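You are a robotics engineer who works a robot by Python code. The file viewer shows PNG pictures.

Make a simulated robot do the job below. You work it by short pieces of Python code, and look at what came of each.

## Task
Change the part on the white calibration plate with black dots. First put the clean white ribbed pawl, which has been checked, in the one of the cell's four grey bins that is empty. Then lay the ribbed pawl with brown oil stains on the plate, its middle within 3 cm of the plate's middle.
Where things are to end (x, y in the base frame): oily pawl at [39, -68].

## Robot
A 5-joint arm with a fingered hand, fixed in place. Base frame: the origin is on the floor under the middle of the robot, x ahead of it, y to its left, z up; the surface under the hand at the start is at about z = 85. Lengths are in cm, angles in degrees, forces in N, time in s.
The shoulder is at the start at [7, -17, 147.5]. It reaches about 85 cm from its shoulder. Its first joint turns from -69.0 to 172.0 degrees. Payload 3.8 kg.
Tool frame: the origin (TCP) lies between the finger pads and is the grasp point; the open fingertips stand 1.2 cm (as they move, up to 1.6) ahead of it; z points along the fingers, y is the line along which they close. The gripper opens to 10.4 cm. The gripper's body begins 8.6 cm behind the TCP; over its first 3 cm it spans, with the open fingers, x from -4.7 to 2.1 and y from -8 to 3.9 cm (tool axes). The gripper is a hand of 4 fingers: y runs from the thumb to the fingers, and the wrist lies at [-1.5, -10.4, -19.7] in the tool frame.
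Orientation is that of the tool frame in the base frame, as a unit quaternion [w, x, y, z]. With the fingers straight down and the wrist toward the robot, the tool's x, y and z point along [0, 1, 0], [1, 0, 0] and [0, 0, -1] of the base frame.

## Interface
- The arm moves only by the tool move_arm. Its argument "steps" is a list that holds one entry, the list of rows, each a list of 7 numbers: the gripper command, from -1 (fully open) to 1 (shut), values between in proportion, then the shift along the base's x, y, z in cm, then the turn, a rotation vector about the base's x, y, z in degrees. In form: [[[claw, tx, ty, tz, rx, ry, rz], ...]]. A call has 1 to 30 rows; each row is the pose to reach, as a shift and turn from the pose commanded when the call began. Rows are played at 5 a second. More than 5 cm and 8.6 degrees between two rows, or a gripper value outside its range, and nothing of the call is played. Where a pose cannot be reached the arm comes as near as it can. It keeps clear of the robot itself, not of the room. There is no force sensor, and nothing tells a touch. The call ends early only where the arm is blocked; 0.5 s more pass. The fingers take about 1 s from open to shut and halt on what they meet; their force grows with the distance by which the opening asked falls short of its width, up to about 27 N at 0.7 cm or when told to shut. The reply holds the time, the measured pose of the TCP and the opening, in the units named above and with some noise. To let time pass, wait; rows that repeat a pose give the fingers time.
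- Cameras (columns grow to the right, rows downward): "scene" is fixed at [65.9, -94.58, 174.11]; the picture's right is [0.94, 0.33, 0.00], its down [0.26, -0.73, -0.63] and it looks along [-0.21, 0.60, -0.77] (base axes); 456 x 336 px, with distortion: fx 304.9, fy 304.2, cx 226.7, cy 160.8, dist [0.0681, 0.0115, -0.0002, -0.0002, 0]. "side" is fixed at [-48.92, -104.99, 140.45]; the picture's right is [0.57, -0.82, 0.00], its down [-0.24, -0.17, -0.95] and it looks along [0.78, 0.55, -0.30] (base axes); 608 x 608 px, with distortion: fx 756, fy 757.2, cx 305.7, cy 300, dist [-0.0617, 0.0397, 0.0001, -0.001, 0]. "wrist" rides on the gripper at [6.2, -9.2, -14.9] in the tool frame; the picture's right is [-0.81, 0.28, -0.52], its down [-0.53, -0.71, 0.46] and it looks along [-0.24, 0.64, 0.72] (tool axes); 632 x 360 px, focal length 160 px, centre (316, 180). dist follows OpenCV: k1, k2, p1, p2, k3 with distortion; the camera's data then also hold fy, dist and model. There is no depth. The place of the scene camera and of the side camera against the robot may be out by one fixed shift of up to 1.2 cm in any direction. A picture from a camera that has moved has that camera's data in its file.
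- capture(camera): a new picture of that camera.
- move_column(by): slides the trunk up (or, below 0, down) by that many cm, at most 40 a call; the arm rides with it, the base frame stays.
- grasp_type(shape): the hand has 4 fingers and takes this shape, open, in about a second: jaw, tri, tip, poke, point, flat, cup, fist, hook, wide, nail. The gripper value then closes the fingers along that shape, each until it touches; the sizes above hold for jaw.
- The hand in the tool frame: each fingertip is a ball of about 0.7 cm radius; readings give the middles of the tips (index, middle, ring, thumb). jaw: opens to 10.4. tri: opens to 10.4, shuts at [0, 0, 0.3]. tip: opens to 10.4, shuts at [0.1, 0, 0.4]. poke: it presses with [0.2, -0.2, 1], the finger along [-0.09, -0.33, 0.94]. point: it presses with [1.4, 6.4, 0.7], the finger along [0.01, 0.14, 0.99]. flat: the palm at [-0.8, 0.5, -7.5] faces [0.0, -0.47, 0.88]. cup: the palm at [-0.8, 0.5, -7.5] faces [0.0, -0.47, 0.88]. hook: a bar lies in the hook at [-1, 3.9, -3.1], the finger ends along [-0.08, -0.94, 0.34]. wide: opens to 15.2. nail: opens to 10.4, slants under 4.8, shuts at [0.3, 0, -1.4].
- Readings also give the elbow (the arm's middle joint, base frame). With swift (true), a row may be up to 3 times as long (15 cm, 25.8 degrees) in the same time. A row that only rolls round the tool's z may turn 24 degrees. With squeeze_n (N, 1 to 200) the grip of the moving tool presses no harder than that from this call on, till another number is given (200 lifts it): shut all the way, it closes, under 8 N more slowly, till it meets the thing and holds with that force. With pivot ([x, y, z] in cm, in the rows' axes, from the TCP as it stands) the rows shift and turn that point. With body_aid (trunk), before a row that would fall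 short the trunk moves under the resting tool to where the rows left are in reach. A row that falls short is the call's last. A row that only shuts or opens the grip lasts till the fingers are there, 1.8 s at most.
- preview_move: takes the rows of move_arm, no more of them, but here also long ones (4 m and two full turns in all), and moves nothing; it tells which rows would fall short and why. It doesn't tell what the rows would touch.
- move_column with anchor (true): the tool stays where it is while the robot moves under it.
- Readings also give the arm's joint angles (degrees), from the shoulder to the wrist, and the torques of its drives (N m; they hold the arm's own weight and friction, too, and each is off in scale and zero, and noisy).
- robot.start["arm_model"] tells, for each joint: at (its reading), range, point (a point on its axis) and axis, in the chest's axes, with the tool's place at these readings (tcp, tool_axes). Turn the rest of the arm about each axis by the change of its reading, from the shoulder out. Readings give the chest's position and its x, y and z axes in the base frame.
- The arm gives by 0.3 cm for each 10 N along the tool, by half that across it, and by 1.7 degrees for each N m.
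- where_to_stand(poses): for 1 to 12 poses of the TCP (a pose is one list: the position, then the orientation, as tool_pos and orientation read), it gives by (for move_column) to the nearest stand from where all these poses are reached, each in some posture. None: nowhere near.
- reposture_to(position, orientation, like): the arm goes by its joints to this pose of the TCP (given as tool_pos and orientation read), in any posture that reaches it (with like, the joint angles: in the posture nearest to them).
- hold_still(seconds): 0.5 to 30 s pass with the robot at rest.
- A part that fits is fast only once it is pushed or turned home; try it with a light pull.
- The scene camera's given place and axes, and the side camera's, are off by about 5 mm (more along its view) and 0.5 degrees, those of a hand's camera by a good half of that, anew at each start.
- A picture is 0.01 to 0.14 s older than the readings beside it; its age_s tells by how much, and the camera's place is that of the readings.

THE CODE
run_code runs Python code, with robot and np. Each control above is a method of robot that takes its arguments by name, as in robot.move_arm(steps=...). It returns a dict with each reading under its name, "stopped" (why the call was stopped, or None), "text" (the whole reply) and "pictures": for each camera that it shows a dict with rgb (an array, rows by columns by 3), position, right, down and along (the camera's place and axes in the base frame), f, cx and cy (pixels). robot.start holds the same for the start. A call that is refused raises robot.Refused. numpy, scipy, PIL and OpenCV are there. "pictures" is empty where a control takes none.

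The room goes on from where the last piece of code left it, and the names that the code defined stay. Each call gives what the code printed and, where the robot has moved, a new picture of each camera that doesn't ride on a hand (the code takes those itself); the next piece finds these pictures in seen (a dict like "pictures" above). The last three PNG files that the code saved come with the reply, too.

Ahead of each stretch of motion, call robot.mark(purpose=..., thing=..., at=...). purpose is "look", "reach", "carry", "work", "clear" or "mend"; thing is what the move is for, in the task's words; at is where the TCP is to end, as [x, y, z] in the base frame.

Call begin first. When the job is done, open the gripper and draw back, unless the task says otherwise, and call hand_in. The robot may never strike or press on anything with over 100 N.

Request:
begin()

```text
The code runs in /workdir/runs/start0.
clock: 0.0
tool_pos: [50.46, -31.11, 115.36]
orientation: [0.0, 0.707, 0.707, -0.001]
finger_gap: 10.31
shape: jaw
fingertips: [[0.64, 5.83, 0.32], [-1.09, 5.84, 0.4], [-2.78, 5.89, -0.01], [0.03, -5.86, 0.24]]
joint angles: [-53.0, 140.4, 0.0, 115.4, 0.0, -25.4, 140.4]
joint torques: [14.3, 5.11, -0.26, -1.27, -0.05, -0.68, 0.04]
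elbow: [29.64, -38.44, 160.79]
trunk travel left (down, up): [-92.8, 1.2]
chest position: [-0.03, -0.07, 147.58]
chest axes: [[1.0, 0.0, -0.0001], [0.0, 1.0, 0.0002], [0.0001, -0.0002, 1.0]]
at 0 s; pictures: scene, side
```

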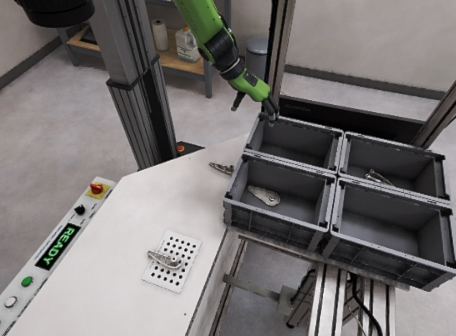

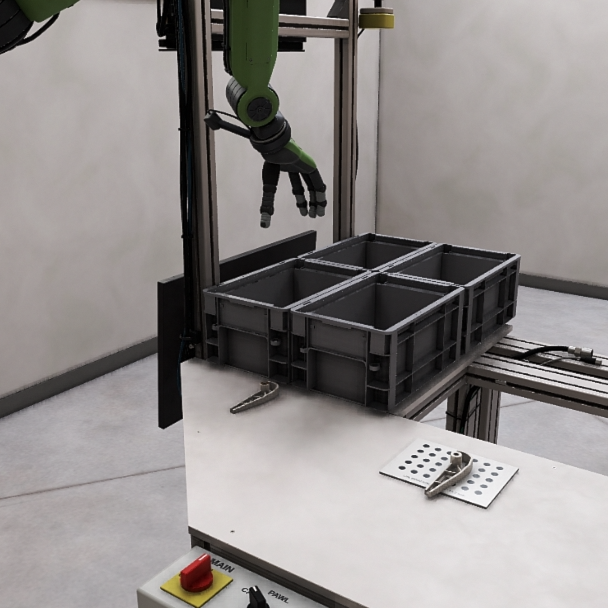

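```python
from PIL import Image
import cv2, json
print(robot.start.keys())
print(robot.start['arm_model'])
for k,v in robot.start['pictures'].items():
    print(k,{a:(b if a!='rgb' else b.shape) for a,b in v.items()})
def save(p,name,s=3,box=None):
    im=Image.fromarray(p['rgb'] if isinstance(p,dict) else p)
    if box: im=im.crop(box)
    im=im.resize((int(im.width*s),int(im.height*s)),Image.BICUBIC); im.save(name)
S0=robot.start['pictures']
save(S0['scene'],'scene0.png',3)
save(S0['side'],'side0.png',2)
w=robot.capture(camera='wrist'); W0=w['pictures']['wrist']
print({a:(b if a!='rgb' else b.shape) for a,b in W0.items()})
save(W0,'w0.png',2.5)
```

```text
dict_keys(['stopped', 'text', 'clock', 'tool_pos', 'orientation', 'finger_gap', 'shape', 'fingertips', 'joint angles', 'joint torques', 'elbow', 'trunk travel left (down, up)', 'chest position', 'chest axes', 'pictures', 'arm_model'])
{'at': [-53.01, 140.36, 0.0, 115.39, 0.0, -25.4, 140.36], 'range': [[-66.0, 170.0], [-23.0, 147.0], [0.0, 0.0], [2.0, 144.0], [0.0, 0.0], [-115.0, 115.0], [-172.0, 172.0]], 'point': [[6.99, -10.01, 0.01], [6.99, -16.92, 0.01], [13.26, -23.42, 4.73], [29.66, -38.58, 13.38], [34.61, -37.81, 5.26], [40.0, -32.54, -12.48], [43.31, -32.54, -16.87]], 'axis': [[0.0, -1.0, 0.0002], [-0.6018, 0.0002, 0.7987], [0.0, 0.0, 0.0], [0.5095, 0.7701, 0.3837], [0.0, 0.0, 0.0], [0.5095, 0.7701, 0.3837], [0.6019, -0.0003, -0.7986]], 'slides': [False, False, False, False, False, False, False], 'tcp': [50.45, -31.05, -32.2], 'tool_axes': [[0.0, 1.0, -0.0003], [1.0, 0.0, 0.0001], [0.0001, -0.0003, -1.0]]}
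scene {'position': array([ 65.9 , -94.58, 174.11]), 'right': array([0.944 , 0.3301, 0.    ]), 'down': array([ 0.2552, -0.7299, -0.6341]), 'along': array([-0.2093,  0.5985, -0.7733]), 'f': 304.9, 'cx': 226.7, 'cy': 160.8, 'fy': 304.2, 'dist': array([ 0.0681,  0.0115, -0.0002, -0.0002,  0.    ]), 'model': 'radial', 'age_s': 0.097, 'rgb': (336, 456, 3)}
wrist {'position': array([ 41.21, -24.87, 130.17]), 'right': array([ 0.2745, -0.8109,  0.5169]), 'down': array([-0.7139, -0.532 , -0.4553]), 'along': array([ 0.6442, -0.2441, -0.7248]), 'f': 159.6, 'cx': 316.0, 'cy': 180.0, 'age_s': 0.042, 'rgb': (360, 632, 3)}
side {'position': array([ -48.92, -104.99,  140.45]), 'right': array([ 0.5737, -0.8191,  0.    ]), 'down': array([-0.2432, -0.1704, -0.9549]), 'along': array([ 0.7821,  0.5478, -0.297 ]), 'f': 756.0, 'cx': 305.7, 'cy': 300.0, 'fy': 757.2, 'dist': array([-0.0617,  0.0397,  0.0001, -0.001 ,  0.    ]), 'model': 'radial', 'age_s': 0.111, 'rgb': (608, 608, 3)}
{'position': array([ 41.21, -24.87, 130.17]), 'right': array([ 0.2745, -0.8109,  0.5169]), 'down': array([-0.7139, -0.532 , -0.4553]), 'along': array([ 0.6442, -0.2441, -0.7248]), 'f': 159.6, 'cx': 316.0, 'cy': 180.0, 'age_s': 0.042, 'rgb': (360, 632, 3)}
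at 0 s; pictures: scene0.png, side0.png, w0.png
```

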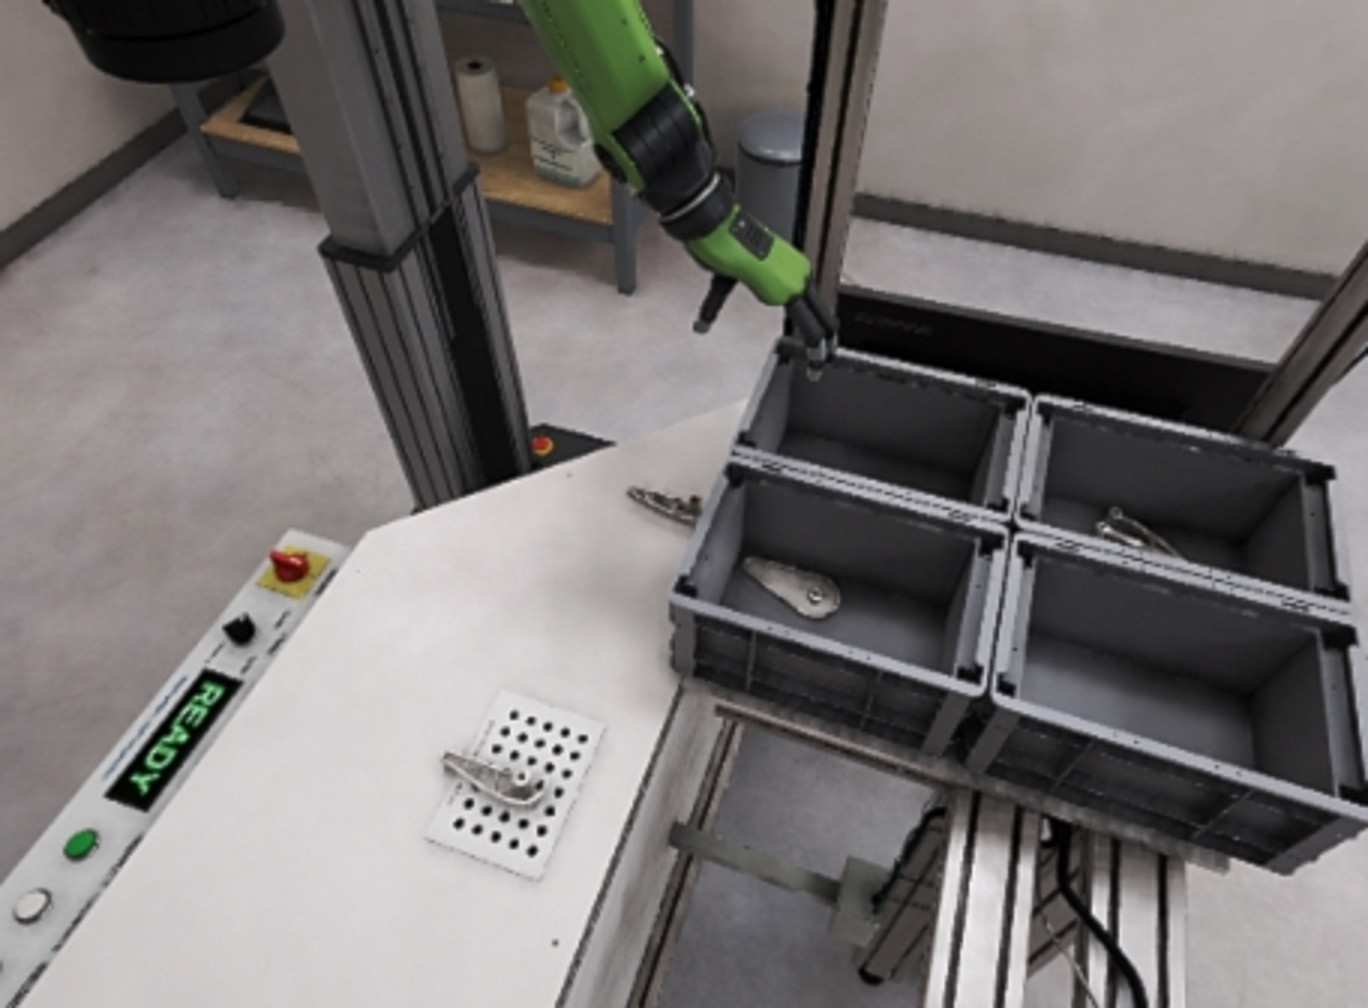

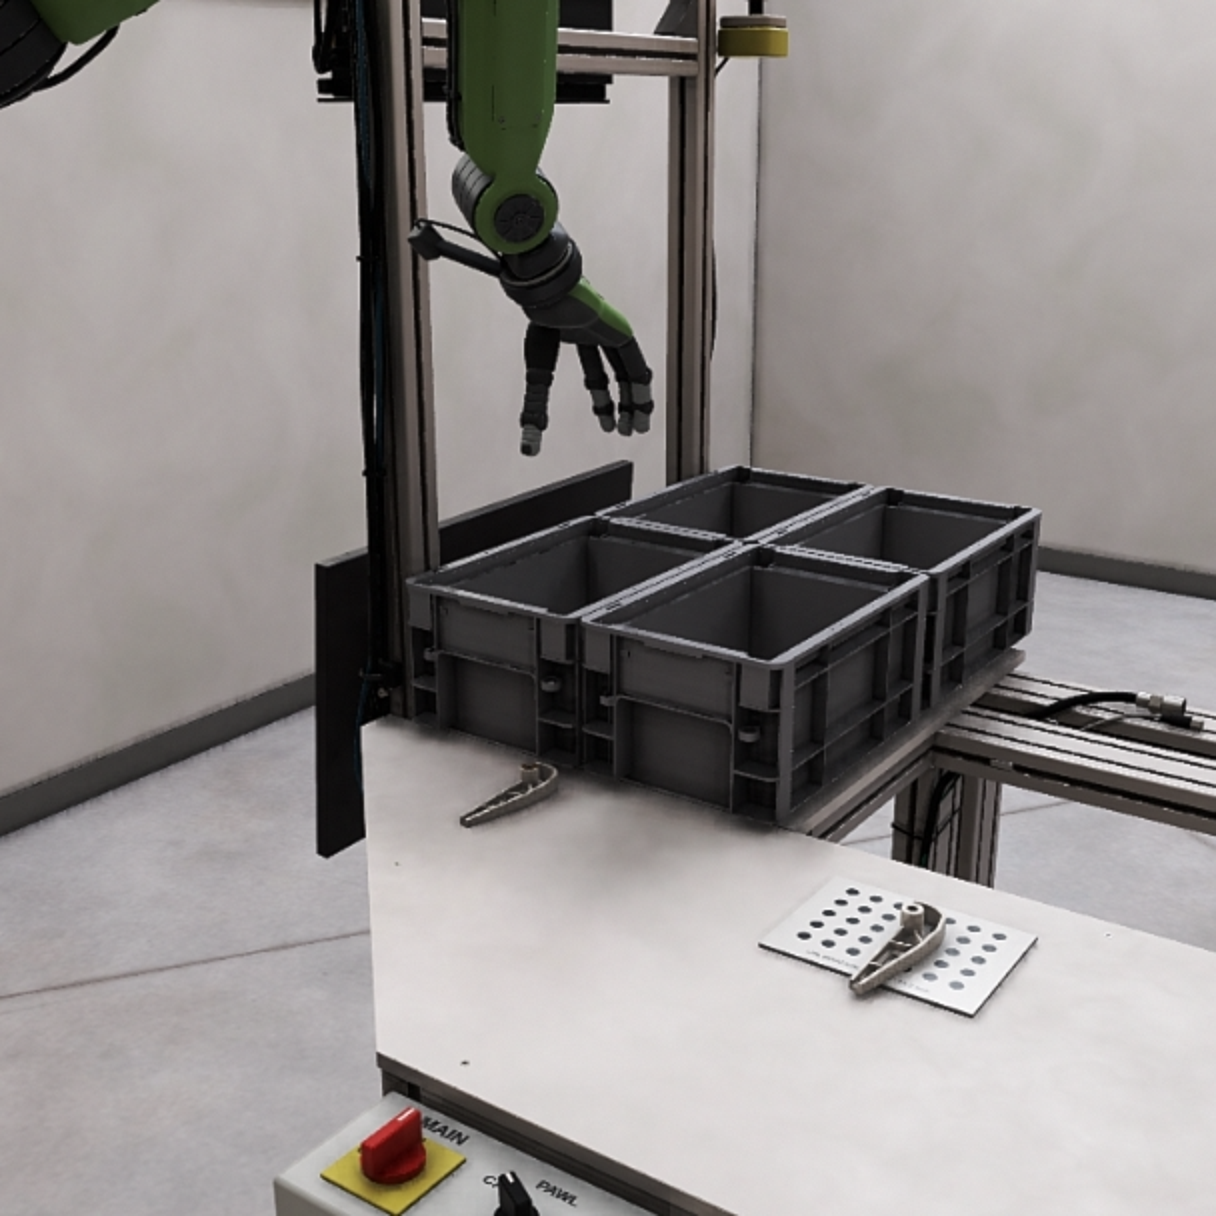

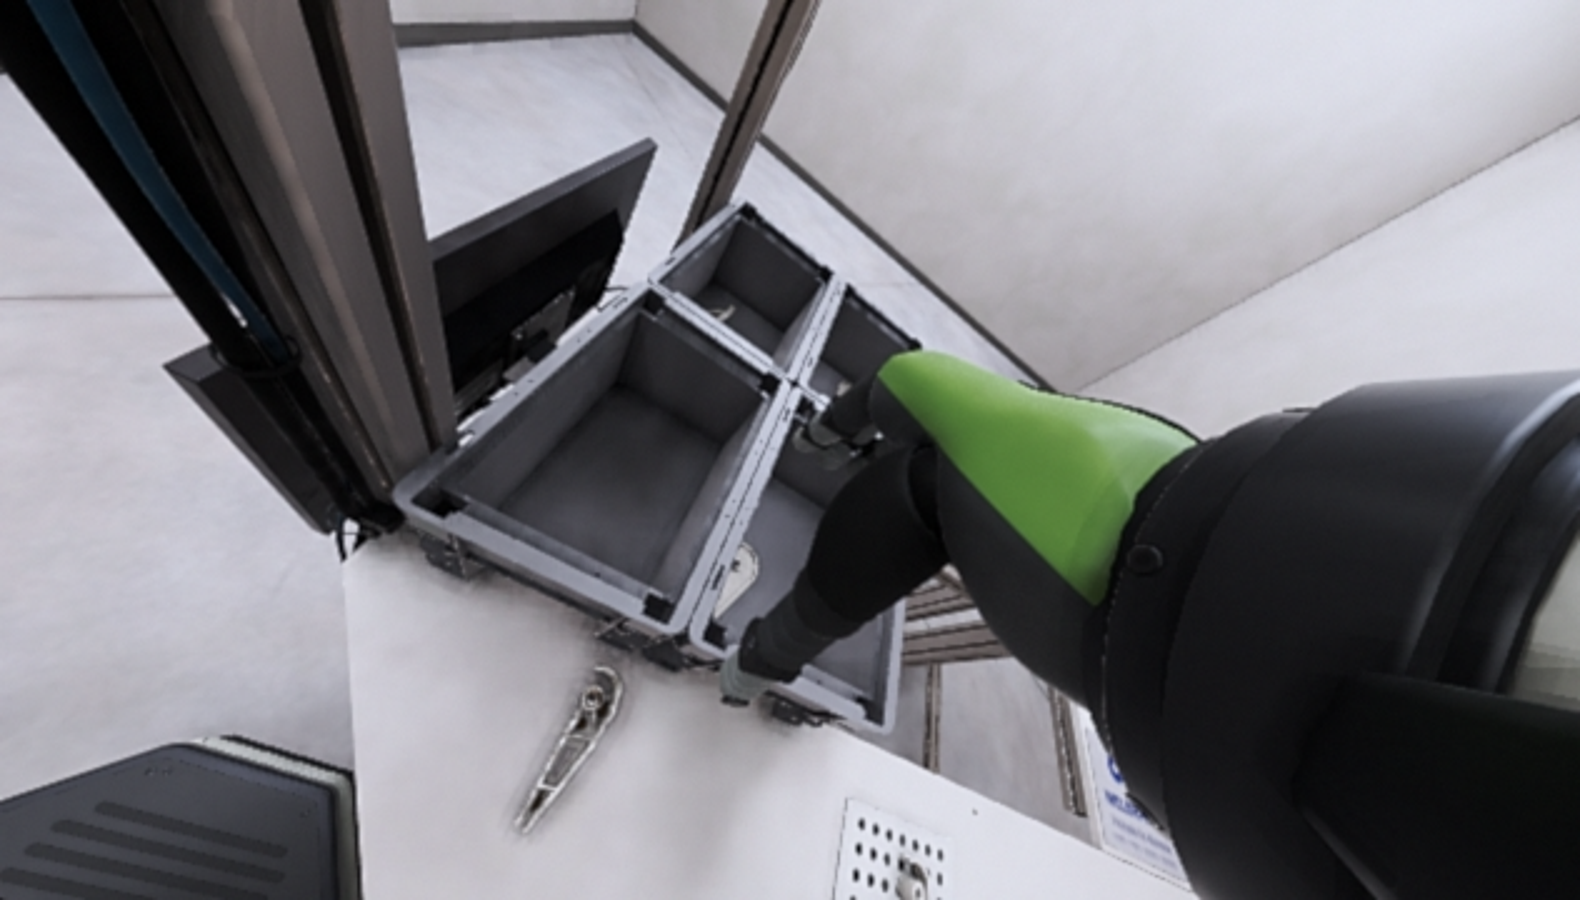

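```python
def mont(items,name):
    ims=[]
    for p,box,s in items:
        im=Image.fromarray(p['rgb'] if isinstance(p,dict) else p).crop(box)
        ims.append(im.resize((int(im.width*s),int(im.height*s)),Image.BICUBIC))
    W=sum(i.width for i in ims)+10*len(ims);H=max(i.height for i in ims)
    o=Image.new('RGB',(W,H));x=0
    for i in ims: o.paste(i,(x,0)); x+=i.width+10
    o.save(name)
mont([(S0['side'],(220,365,300,425),10),(S0['side'],(410,440,490,510),10)],'a.png')
mont([(S0['scene'],(200,150,250,190),14),(S0['scene'],(135,225,210,300),10)],'b.png')
mont([(W0,(190,255,270,345),9),(W0,(240,70,380,200),6)],'c.png')
```

```text
at 0 s; pictures: a.png, b.png, c.png
```

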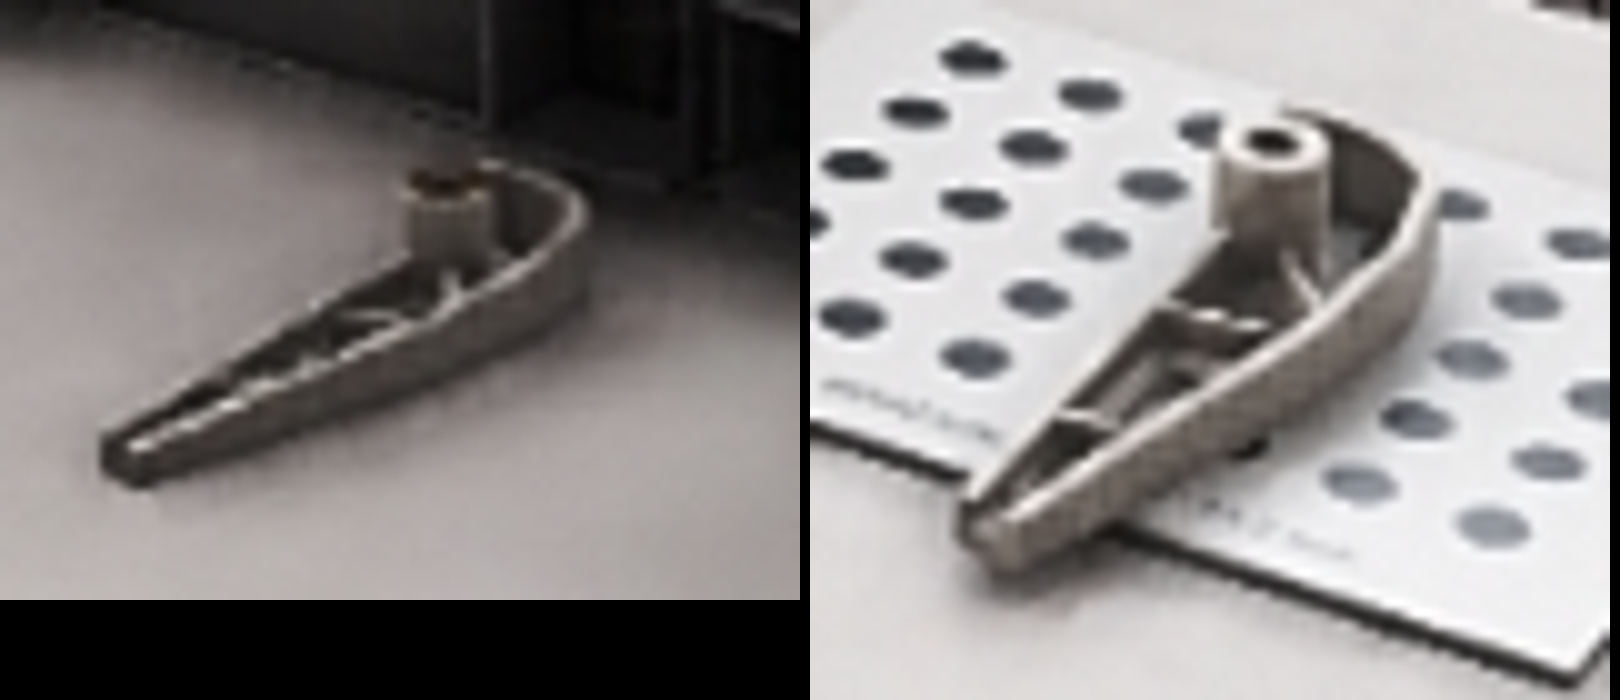

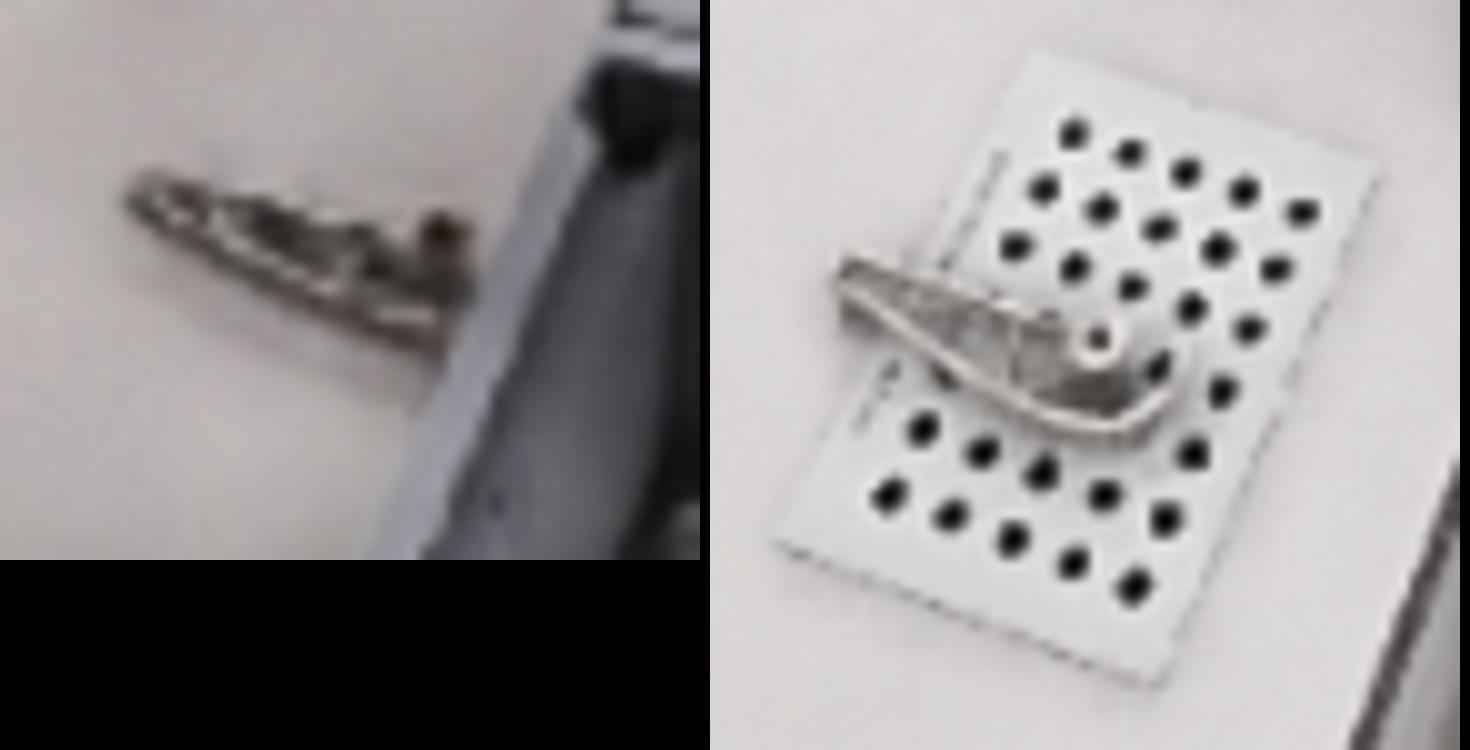

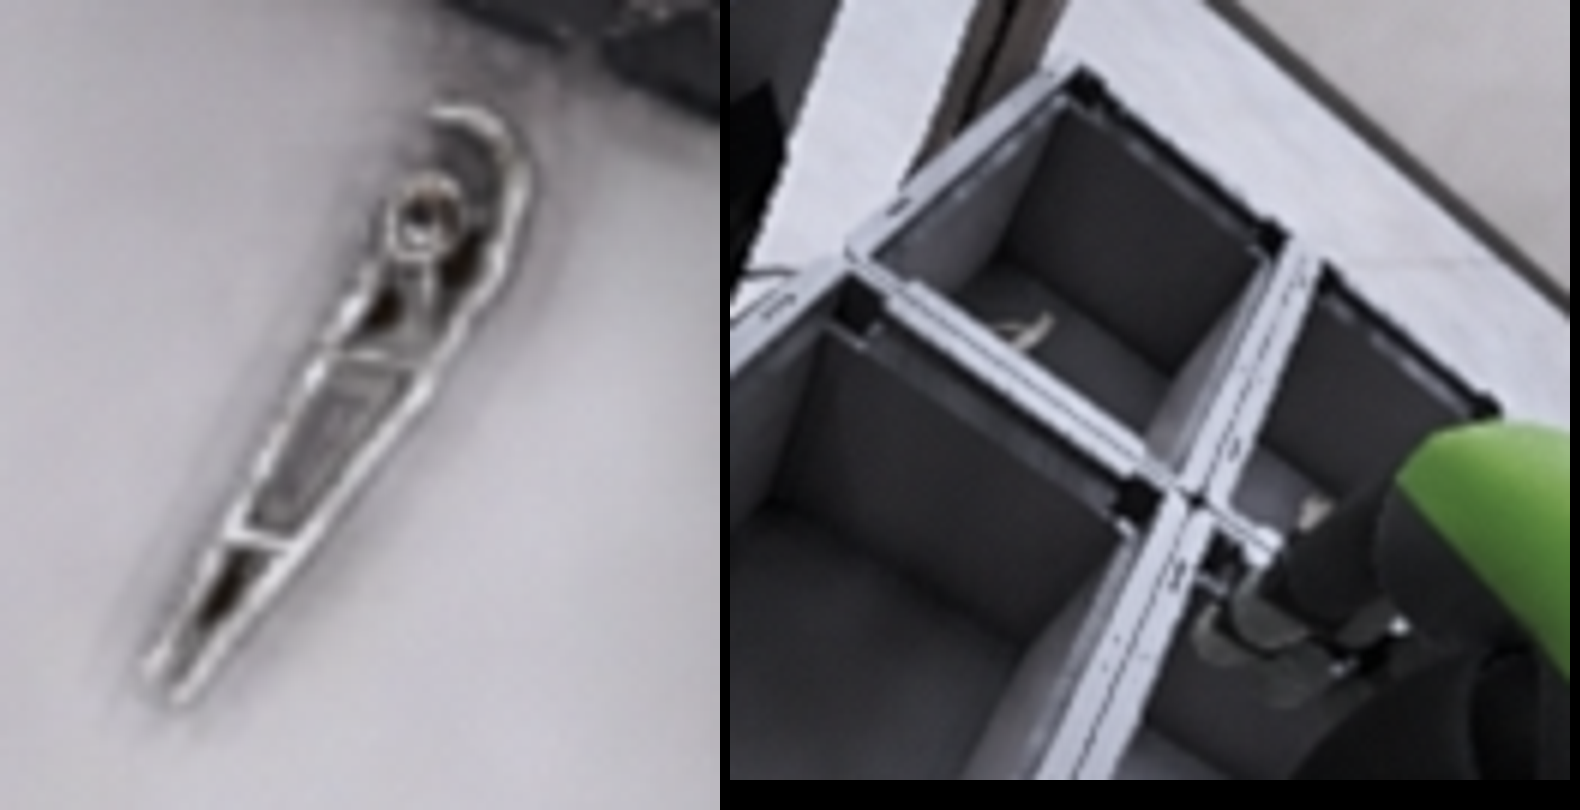

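```python
from scipy.spatial.transform import Rotation as Rot
from scipy.optimize import least_squares
def Kd(p):
    K=np.array([[p['f'],0,p['cx']],[0,p.get('fy',p['f']),p['cy']],[0,0,1.]]); d=np.array(p.get('dist',np.zeros(5)),float); return K,d
def Rc(p): return np.array([p['right'],p['down'],p['along']],float)
def ray(p,uv):
    K,d=Kd(p); x=cv2.undistortPoints(np.array([[uv]],float),K,d)[0,0]
    v=Rc(p).T@np.array([x[0],x[1],1]); return np.array(p['position'],float),v/np.linalg.norm(v)
def onz(p,uv,z):
    o,v=ray(p,uv); return o+v*(z-o[2])/v[2]
def proj(p,X):
    K,d=Kd(p); X=np.atleast_2d(np.array(X,float)); c=(X-p['position'])@Rc(p).T
    return cv2.projectPoints(c,np.zeros(3),np.zeros(3),K,d)[0][:,0]
def tri(*obs):
    A=np.zeros((3,3));b=np.zeros(3);rs=[ray(p,uv) for p,uv in obs]
    for o,v in rs:
        M=np.eye(3)-np.outer(v,v);A+=M;b+=M@o
    X=np.linalg.solve(A,b)
    return X.round(2),[round(float(np.linalg.norm(np.cross(X-o,v))),2) for o,v in rs]
def px(box,s,x,y,off=0): return (box[0]+(x-off)/s-0.5, box[1]+y/s-0.5)
sc,sd=S0['scene'],S0['side']
A1=lambda x,y:px((220,365),10,x,y); A2=lambda x,y:px((410,440),10,x,y,810)
B1=lambda x,y:px((200,150),14,x,y); B2=lambda x,y:px((135,225),10,x,y,710)
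C1=lambda x,y:px((190,255),9,x,y)
print('clean boss',tri((sd,A2(1272,143)),(sc,B2(1098,338))))
print('clean tip',tri((sd,A2(985,510)),(sc,B2(842,272))))
print('oily boss',tri((sd,A1(447,185)),(sc,B1(441,230)),(W0,C1(423,215))))
print('oily boss',tri((sd,A1(447,185)),(sc,B1(441,230))))
print('oily tip',tri((sd,A1(120,440)),(sc,B1(135,190)),(W0,C1(165,685))))
print('oily tip',tri((sd,A1(120,440)),(sc,B1(135,190))))
F=lambda x,y:(x/2-.5,y/2-.5); G=lambda x,y:(x/3-.5,y/3-.5); H=lambda x,y:(x/2.5-.5,y/2.5-.5)
print('plate',tri((sd,F(758,943)),(sc,B2(1035,47)) ), tri((sd,F(975,1016)),(sc,B2(778,542))), tri((sd,F(1038,937)),(sc,B2(1158,686))),tri((sd,F(836,877)),(sc,B2(1382,170))))
print('bin NL corner',tri((sd,F(405,581)),(sc,G(780,337)),(W0,H(392,492))))
print('bin NR corner',tri((sd,F(783,664)),(sc,G(670,597)),(W0,H(890,735))))
print('bins mid',tri((sd,F(750,541)),(sc,G(1012,525)),(W0,H(793,381))))
print('bins far-left',tri((sd,F(738,466)),(sc,G(1335,463)),(W0,H(745,200))))
print('bins left mid',tri((sd,F(598,514)),(sc,G(1032,393)),(W0,H(648,282))))
print('bins near mid',tri((sd,F(580,619)),(sc,G(730,458)),(W0,H(685,638))))
```

```text
clean boss (array([ 40.39, -67.8 ,  88.65]), [0.33, 0.33])
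clean tip (array([ 31.89, -67.77,  86.98]), [0.21, 0.21])
oily boss (array([ 44.35, -30.46,  88.56]), [0.44, 0.72, 0.92])
oily boss (array([ 45.04, -30.27,  88.42]), [0.22, 0.22])
oily tip (array([ 35.91, -30.5 ,  87.08]), [0.26, 0.72, 0.86])
oily tip (array([ 36.55, -30.22,  86.78]), [0.06, 0.06])
plate (array([ 33.76, -59.27,  86.28]), [0.29, 0.29]) (array([ 33.79, -75.22,  86.2 ]), [0.45, 0.45]) (array([ 45.46, -75.24,  86.4 ]), [0.37, 0.37]) (array([ 45.54, -59.44,  86.36]), [0.2, 0.2])
bin NL corner (array([ 48.93, -12.97, 100.84]), [0.26, 0.78, 0.95])
bin NR corner (array([ 48.93, -51.71, 100.67]), [0.8, 0.83, 1.16])
bins mid (array([ 78.34, -32.21, 100.64]), [0.75, 0.44, 1.08])
bins far-left (array([107.84, -13.43, 100.46]), [1.01, 0.45, 1.39])
bins left mid (array([ 78.12, -13.38, 100.8 ]), [0.87, 0.72, 1.4])
bins near mid (array([ 48.89, -32.68, 100.64]), [0.54, 0.8, 1.15])
at 0 s; pictures: none, as the robot has not moved
```

```python
from PIL import ImageDraw
def q2R(q): return Rot.from_quat([q[1],q[2],q[3],q[0]]).as_matrix()
def R2q(R):
    q=Rot.from_matrix(R).as_quat(); return [float(q[3]),float(q[0]),float(q[1]),float(q[2])]
def tips(r): return np.array(r['tool_pos'])+np.array(r['fingertips'])@q2R(r['orientation']).T
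def over(p,box,s,pts=(),rad=None,lines=()):
    im=Image.fromarray(p['rgb']).crop(box); im=im.resize((int(im.width*s),int(im.height*s)),Image.BICUBIC); d=ImageDraw.Draw(im)
    T=lambda X:(proj(p,X)+0.5-np.array(box[:2]))*s
    for X in pts:
        u=T(X)[0]; rr=3 if rad is None else rad*p['f']/((np.array(X)-p['position'])@p['along'])*s
        d.ellipse([u[0]-rr,u[1]-rr,u[0]+rr,u[1]+rr],outline=(255,0,0))
    for L in lines:
        d.line([tuple(u) for u in T(L)],fill=(0,255,0))
    return im
def side_by(ims,name):
    W=sum(i.width for i in ims)+10*len(ims);H=max(i.height for i in ims)
    o=Image.new('RGB',(W,H));x=0
    for i in ims: o.paste(i,(x,0)); x+=i.width+10
    o.save(name)
T0=tips(robot.start); print(T0)
side_by([over(sd,(250,180,340,240),10,T0,0.7),over(sc,(220,85,290,135),10,T0,0.7)],'a.png')
side_by([over(W0,(270,150,370,300),7,T0,0.7), over(W0,(320,305,400,360),10)],'b.png')
```

```text
[[ 56.28954091 -30.47045909 115.03084931]
 [ 56.29942948 -32.20057052 114.95328228]
 [ 56.35001103 -33.88998897 115.36560112]
 [ 44.59966637 -31.08033363 115.12824658]]
at 0 s; pictures: a.png, b.png
```

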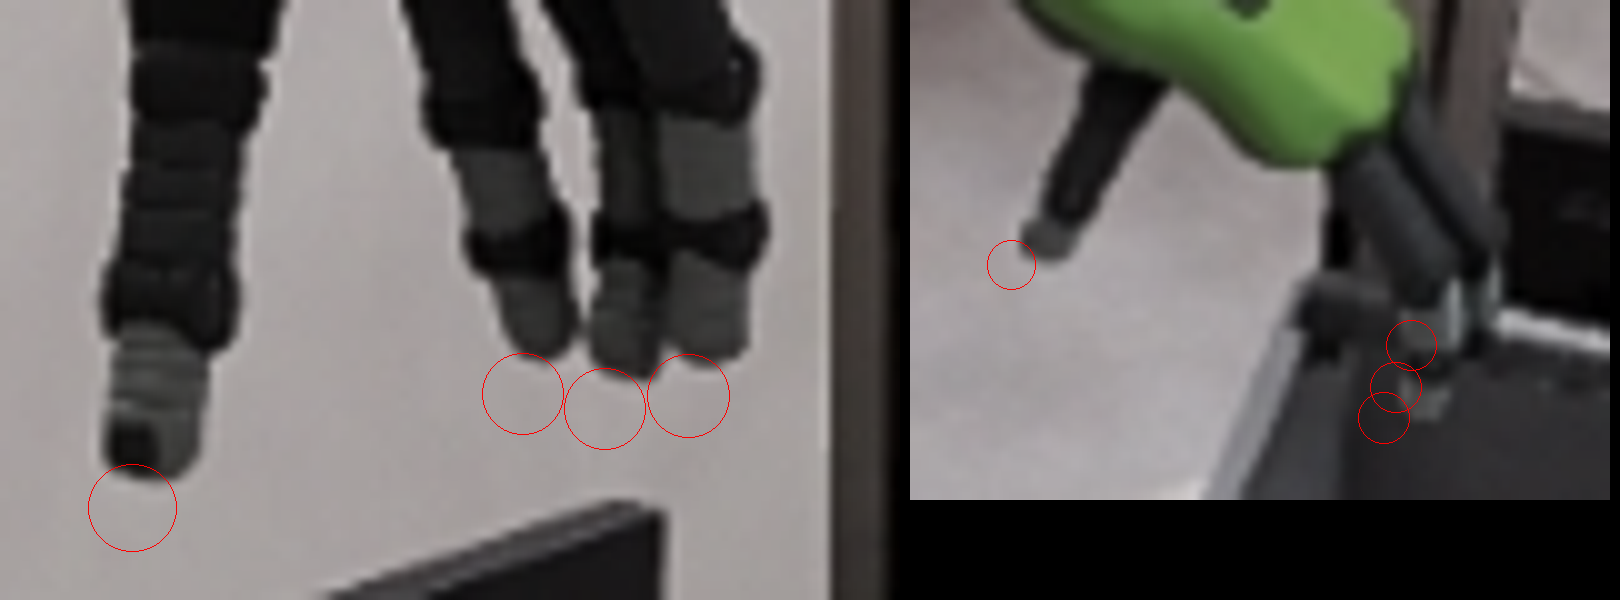

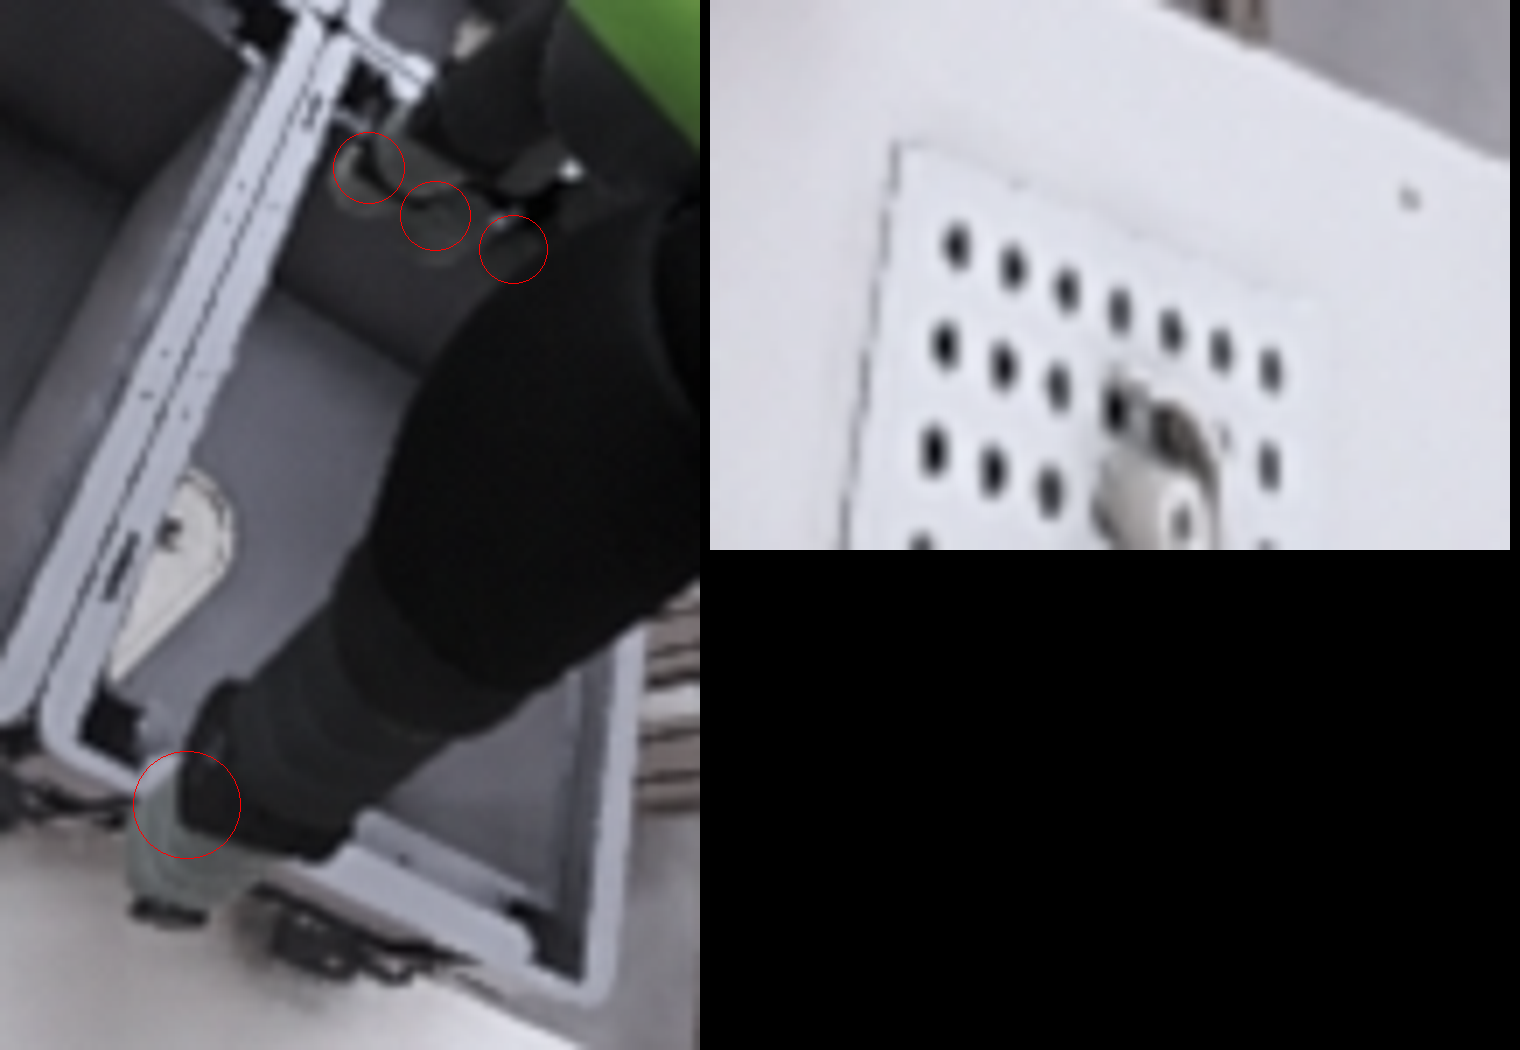

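```python
def cent(p,uv,r=2.5,it=4):
    g=p['rgb'].astype(float).mean(2); u=np.array(uv,float)
    for _ in range(it):
        x0,y0=int(round(u[0])),int(round(u[1])); R=int(r+2)
        yy,xx=np.mgrid[max(0,y0-R):min(g.shape[0],y0+R+1),max(0,x0-R):min(g.shape[1],x0+R+1)]
        pa=g[yy,xx]; m=((xx-u[0])**2+(yy-u[1])**2<=r*r)
        wt=np.clip(np.percentile(pa,75)*0.92-pa,0,None)*m
        u=np.array([(wt*xx).sum(),(wt*yy).sum()])/wt.sum()
    return u
# dots (i: along +x 0..4, j: along -y 0..6)
D={}
scd={(0,0):(1073,133),(1,0):(1130,152),(2,0):(1186,171),(3,0):(1243,191),(4,0):(1302,211),(0,1):(1043,188),(2,1):(1159,228),(4,1):(1276,268),(3,1):(1218,248),(4,2):(1249,328),(4,3):(1222,390),(4,5):(1165,519),(4,6):(1134,585),(2,6):(1012,539),(0,6):(889,494),(0,5):(923,428),(3,6):(1073,562)}
Wd={(4,0):(957,245),(4,1):(1013,268),(4,2):(1067,290),(4,3):(1119,311),(4,4):(1171,331),(4,5):(1221,351),(4,6):(1270,370),(3,0):(945,343),(3,1):(1003,366),(2,0):(934,451),(2,1):(993,472)}
sdd={(0,0):F(803,935),(1,0):F(815,924),(2,0):F(828,913),(3,0):F(840,902),(4,0):F(852,891),(4,1):F(876,899),(3,1):F(864,909),(2,1):F(852,920),(0,1):F(828,943),(0,6):F(956,986),(4,6):F(999,936),(4,5):F(974,928),(2,6):F(979,960),(0,5):F(930,976),(3,6):F(989,948)}
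obs=[] # cam, key, uv, sigma
for k,v in scd.items(): obs.append(('scene',k,cent(sc,B2(*v),2.6),0.25))
for k,v in Wd.items(): obs.append(('wrist',k,cent(W0,px((320,305),10,*v,710),2.6),0.25))
for k,v in sdd.items(): obs.append(('side',k,cent(sd,v,4.2),0.3))
pl={'cb':[('side',A2(1272,143)),('scene',B2(1098,338)),('wrist',px((320,305),10,1182,520,710))],
'ob':[('side',A1(447,185)),('scene',B1(441,230)),('wrist',C1(423,215))],
'scr':[('side',F(1108,935)),('scene',G(555,942)),('wrist',px((320,305),10,1409,198,710))],
'scr2':[('side',F(397,863)),('scene',G(569,474))],
'bm':[('side',F(750,541)),('scene',G(1012,525)),('wrist',px((270,150),7,333,22))]}
for k,v in pl.items():
    for c,uv in v: obs.append((c,k,np.array(uv),0.5 if k!='bm' else 1.0))
tipobs=[('side',0,px((250,180),10,538,325)),('side',1,px((250,180),10,626,342)),('side',2,px((250,180),10,706,325)),('side',3,px((250,180),10,153,438)),
('scene',3,px((220,85),10,1048,236,910)),('scene',2,px((220,85),10,1424,396,910))]
cams={'scene':sc,'side':sd,'wrist':W0}
def corr(p,c):
    q=dict(p); R=Rot.from_rotvec(np.radians(c[3:])).as_matrix(); q['position']=p['position']+c[:3]
    Rm=Rc(p); u,_,vt=np.linalg.svd(Rm); Rm=u@vt
    q['right'],q['down'],q['along']=Rm@R.T; return q
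names=list(pl)
def unpack(x):
    sh=x[:3]; C={'scene':corr(sc,x[3:9]+np.r_[sh,0,0,0]),'side':corr(sd,x[9:15]+np.r_[sh,0,0,0]),'wrist':corr(W0,x[15:21])}
    o=x[21:24];th=x[24];pit=x[25]; P={}
    for i in range(5):
        for j in range(7):
            a,b=(i-2)*pit,-(j-3)*pit; P[(i,j)]=o+np.array([a*np.cos(th)-b*np.sin(th),a*np.sin(th)+b*np.cos(th),0])
    for n,k in enumerate(names): P[k]=x[26+3*n:29+3*n]
    return C,P
def res(x):
    C,P=unpack(x); r=[]
    for c,k,uv,s in obs: r+=list((proj(C[c],P[k])[0]-uv)/s)
    for c,k,uv in tipobs: r+=list((proj(C[c],T0[k])[0]-uv)/(1.2 if c=='side' else 0.8))
    r+=list(x[:3]/0.7)+list(x[3:6]/0.4)+list(x[6:9]/0.35)+list(x[9:12]/0.4)+list(x[12:15]/0.35)+list(x[15:18]/0.2)+list(x[18:21]/0.25)
    return np.array(r)
x0=np.r_[np.zeros(21),39.6,-67.3,86,0,2,np.concatenate([tri(*[(cams[c],uv) for c,uv in pl[k]])[0] for k in names])]
s=least_squares(res,x0); C,P=unpack(s.x)
print(s.cost,len(s.fun),np.abs(s.fun).max()); print(s.x[:21].round(2)); print(s.x[21:26].round(3)); print({k:P[k].round(2) for k in names})
cov=np.linalg.inv(s.jac.T@s.jac); print(np.sqrt(np.diag(cov))[21:].round(2))
```

```text
11.521262381237865 147 1.5789714573975289
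[-0.55 -0.32 -0.17 -0.08 -0.13 -0.   -0.33  0.06  0.2  -0.1   0.03 -0.05
 -0.04  0.39  0.06  0.22 -0.07 -0.09  0.02 -0.34  0.01]
[ 3.8936e+01 -6.7865e+01  8.5568e+01 -1.0000e-03  1.9120e+00]
{'cb': array([ 39.37, -68.33,  87.7 ]), 'ob': array([ 43.96, -30.65,  87.37]), 'scr': array([ 47.9 , -79.76,  85.21]), 'scr2': array([ 27.23, -30.64,  85.34]), 'bm': array([ 77.86, -32.49, 100.01])}
[0.19 0.19 0.2  0.   0.01 0.2  0.2  0.2  0.16 0.16 0.2  0.23 0.23 0.22
 0.21 0.22 0.24 0.32 0.24 0.25]
at 0 s; pictures: none, as the robot has not moved
```

```python
def ortho(p,cx,cy,z,hx=8,hy=5,s=60):
    xs=np.arange(-hx,hx,1/s)+cx; ys=cy-np.arange(-hy,hy,1/s)
    X,Y=np.meshgrid(xs,ys); uv=proj(p,np.c_[X.ravel(),Y.ravel(),np.full(X.size,z)]).astype(np.float32)
    im=Image.fromarray(cv2.remap(p['rgb'],uv[:,0].reshape(X.shape),uv[:,1].reshape(X.shape),cv2.INTER_CUBIC)); d=ImageDraw.Draw(im)
    for x in range(int(np.ceil(cx-hx)),int(cx+hx)+1):
        u=(x-cx+hx)*s; d.text((u+2,2),str(x),fill=(255,0,0))
        for y in range(int(np.ceil(cy-hy)),int(np.floor(cy+hy))+1):
            v=(cy+hy-y)*s; d.line([u-3,v,u+3,v],fill=(255,0,0)); d.line([u,v-3,u,v+3],fill=(255,0,0)); d.text((2,v+2),str(y),fill=(255,0,0))
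    return im
side_by([ortho(C['scene'],37,-68,86.5,8,5,50),ortho(C['side'],37,-68,86.5,8,5,50)],'a.png')
side_by([ortho(C['wrist'],42,-31,86.2,8,5,50),ortho(C['side'],42,-31,86.2,8,5,50)],'b.png')
side_by([ortho(C['wrist'],63,-30,100,20,24,20),ortho(C['scene'],63,-30,100,20,24,20)],'c.png')
cs,cd,cw=C['scene'],C['side'],C['wrist']
print('clean tip',tri((cd,A2(985,510)),(cs,B2(842,272))))
print('oily tip',tri((cd,A1(120,440)),(cs,B1(135,190)),(cw,C1(165,685))))
print('hook end',tri((cd,A2(1288,108)),(cs,B2(1178,360))), tri((cd,A1(480,165)),(cw,C1(432,118))))
print('bin NL corner',tri((cd,F(405,581)),(cs,G(780,337)),(cw,H(392,492))))
print('bin floor', tri((cw,H(615,385)),(cs,G(975,492))))
```

```text
clean tip (array([ 30.77, -68.35,  86.15]), [0.11, 0.11])
oily tip (array([ 35.37, -30.71,  85.86]), [0.15, 0.16, 0.02])
hook end (array([ 41.51, -67.79,  87.03]), [0.13, 0.13]) (array([ 45.87, -29.82,  86.83]), [0.08, 0.08])
bin NL corner (array([ 48.56, -12.9 ,  99.79]), [0.08, 0.13, 0.06])
bin floor (array([ 75.98, -14.22,  82.99]), [0.3, 0.3])
at 0 s; pictures: a.png, b.png, c.png
```

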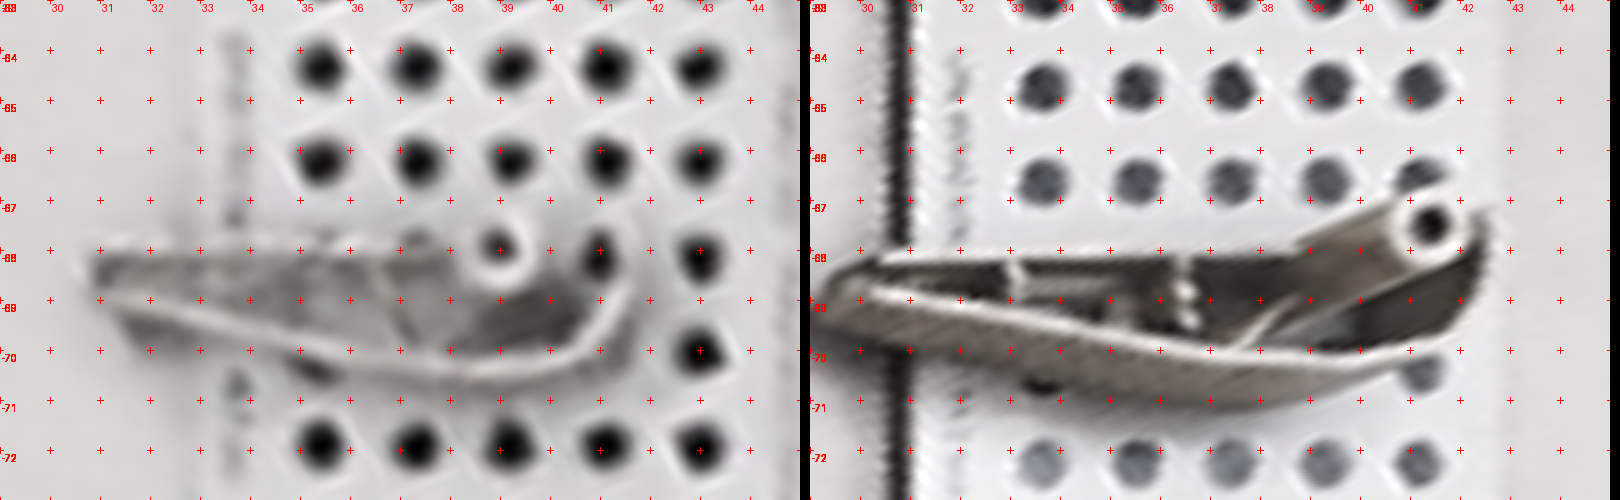

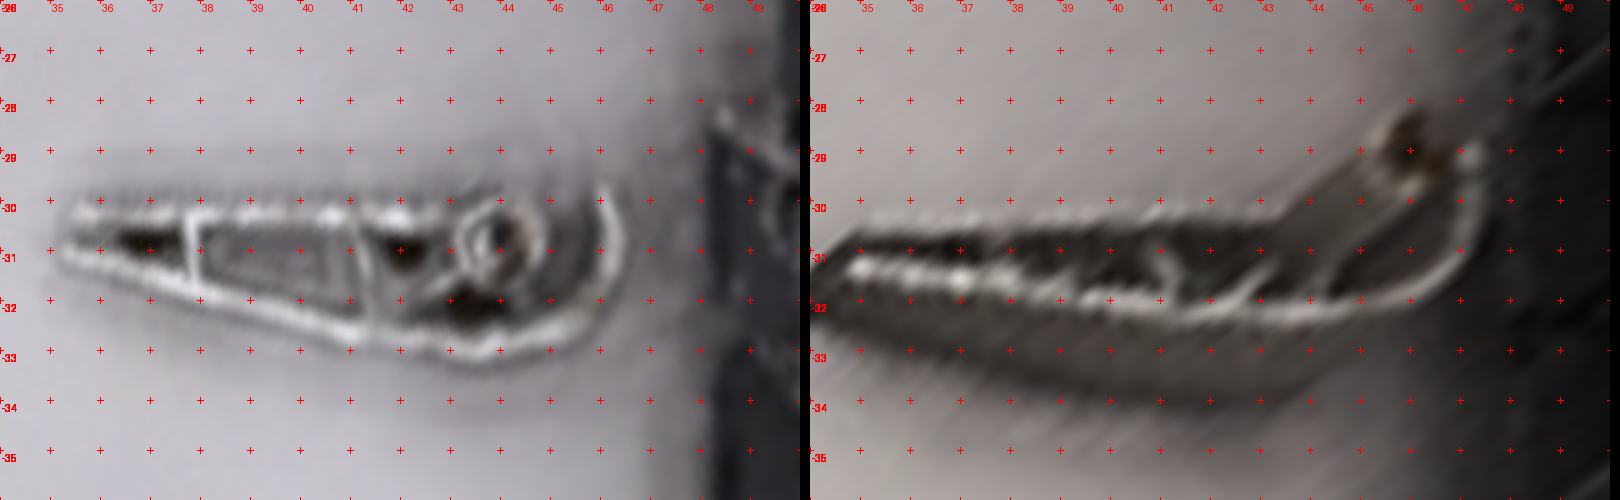

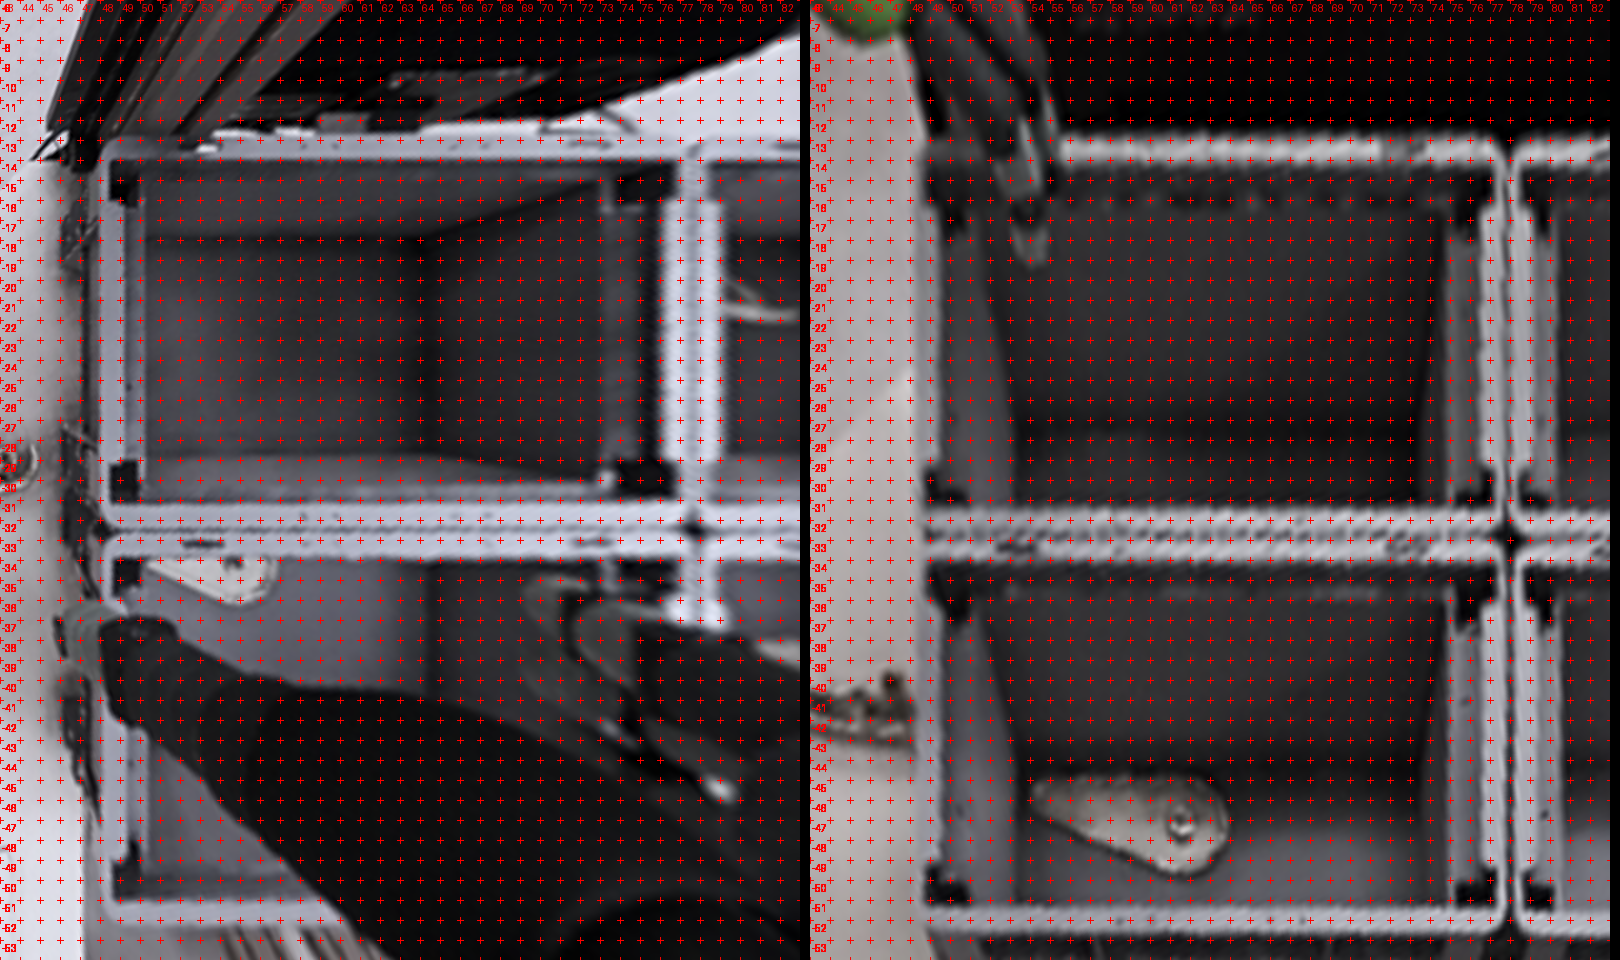

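```python
am=robot.start['arm_model']; ACT=[0,1,3,5,6]
q0=np.array(am['at']); CH0=np.array([0,0,147.58]); 
def fk(q,h=0,full=False):
    R=np.eye(3); t=np.zeros(3); pts=[]
    for i in range(7):
        p=np.array(am['point'][i]); pts.append(R@p+t)
        if i not in ACT: continue
        a=np.array(am['axis'][i]); a=a/np.linalg.norm(a)
        Ri=Rot.from_rotvec(a*np.radians(q[i]-q0[i])).as_matrix()
        t=t+R@(p-Ri@p); R=R@Ri
    off=CH0+[-0.0,-0.06,h]
    Ta=np.array(am['tool_axes']).T; u,_,vt=np.linalg.svd(Ta); Ta=u@vt
    X=R@np.array(am['tcp'])+t+off; Rt=R@Ta
    return (X,Rt,np.array(pts)+off) if full else (X,Rt)
print(fk(q0))
lo=np.array([am['range'][i][0] for i in ACT]); hi=np.array([am['range'][i][1] for i in ACT])
def q7(v): q=np.zeros(7); q[ACT]=v[:5]; return q
Rdown=np.array([[0,1,0],[1,0,0],[0,0,-1.]]).T
def Rz(a): return Rot.from_euler('z',a,degrees=True).as_matrix()
def Ry(a): return Rot.from_euler('y',a,degrees=True).as_matrix()
def Rx(a): return Rot.from_euler('x',a,degrees=True).as_matrix()
def ik6(X,R,seeds=30,hr=(-60,1.2)):
    out=[]; rng=np.random.default_rng(0)
    def f(v):
        x,r=fk(q7(v),v[5]); return np.r_[x-X,np.degrees(Rot.from_matrix(r@R.T).as_rotvec())*0.5]
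    for k in range(seeds):
        v0=np.r_[q0[ACT],0] if k==0 else np.r_[rng.uniform(lo,hi),rng.uniform(*hr)]
        s=least_squares(f,v0,bounds=(np.r_[lo,hr[0]],np.r_[hi,hr[1]]),max_nfev=60)
        if s.cost<1e-3 and not any(np.abs(s.x-o).max()<1 for o in out): out.append(s.x)
    return out
for nm,X,yaws in [('clean',[36.8,-69.2,86.8],[90,-90]),('oily',[41.3,-31.3,86.5],[90,-90]),('bin',[67,-23,87],[0,30,60,90,-30])]:
    for yw in yaws:
        for o in ik6(np.array(X),Rz(yw)@Rdown,12): print(nm,yw,o.round(1),fk(q7(o),o[5],True)[2][3].round(0))
```

```text
(array([ 50.45, -31.11, 115.38]), array([[ 1.49999987e-08,  9.99999995e-01,  9.99999950e-05],
       [ 9.99999955e-01,  1.49999987e-08, -2.99999985e-04],
       [-2.99999985e-04,  9.99999950e-05, -9.99999950e-01]]))
clean -90 [ 33.1  42.    7.  -32.9  68.6  -4.1] [ 23. -40. 124.]
oily 90 [-51.1 129.8  99.4  42.2  53.3 -29.9] [ 26. -43. 129.]
at 0 s; pictures: none, as the robot has not moved
```

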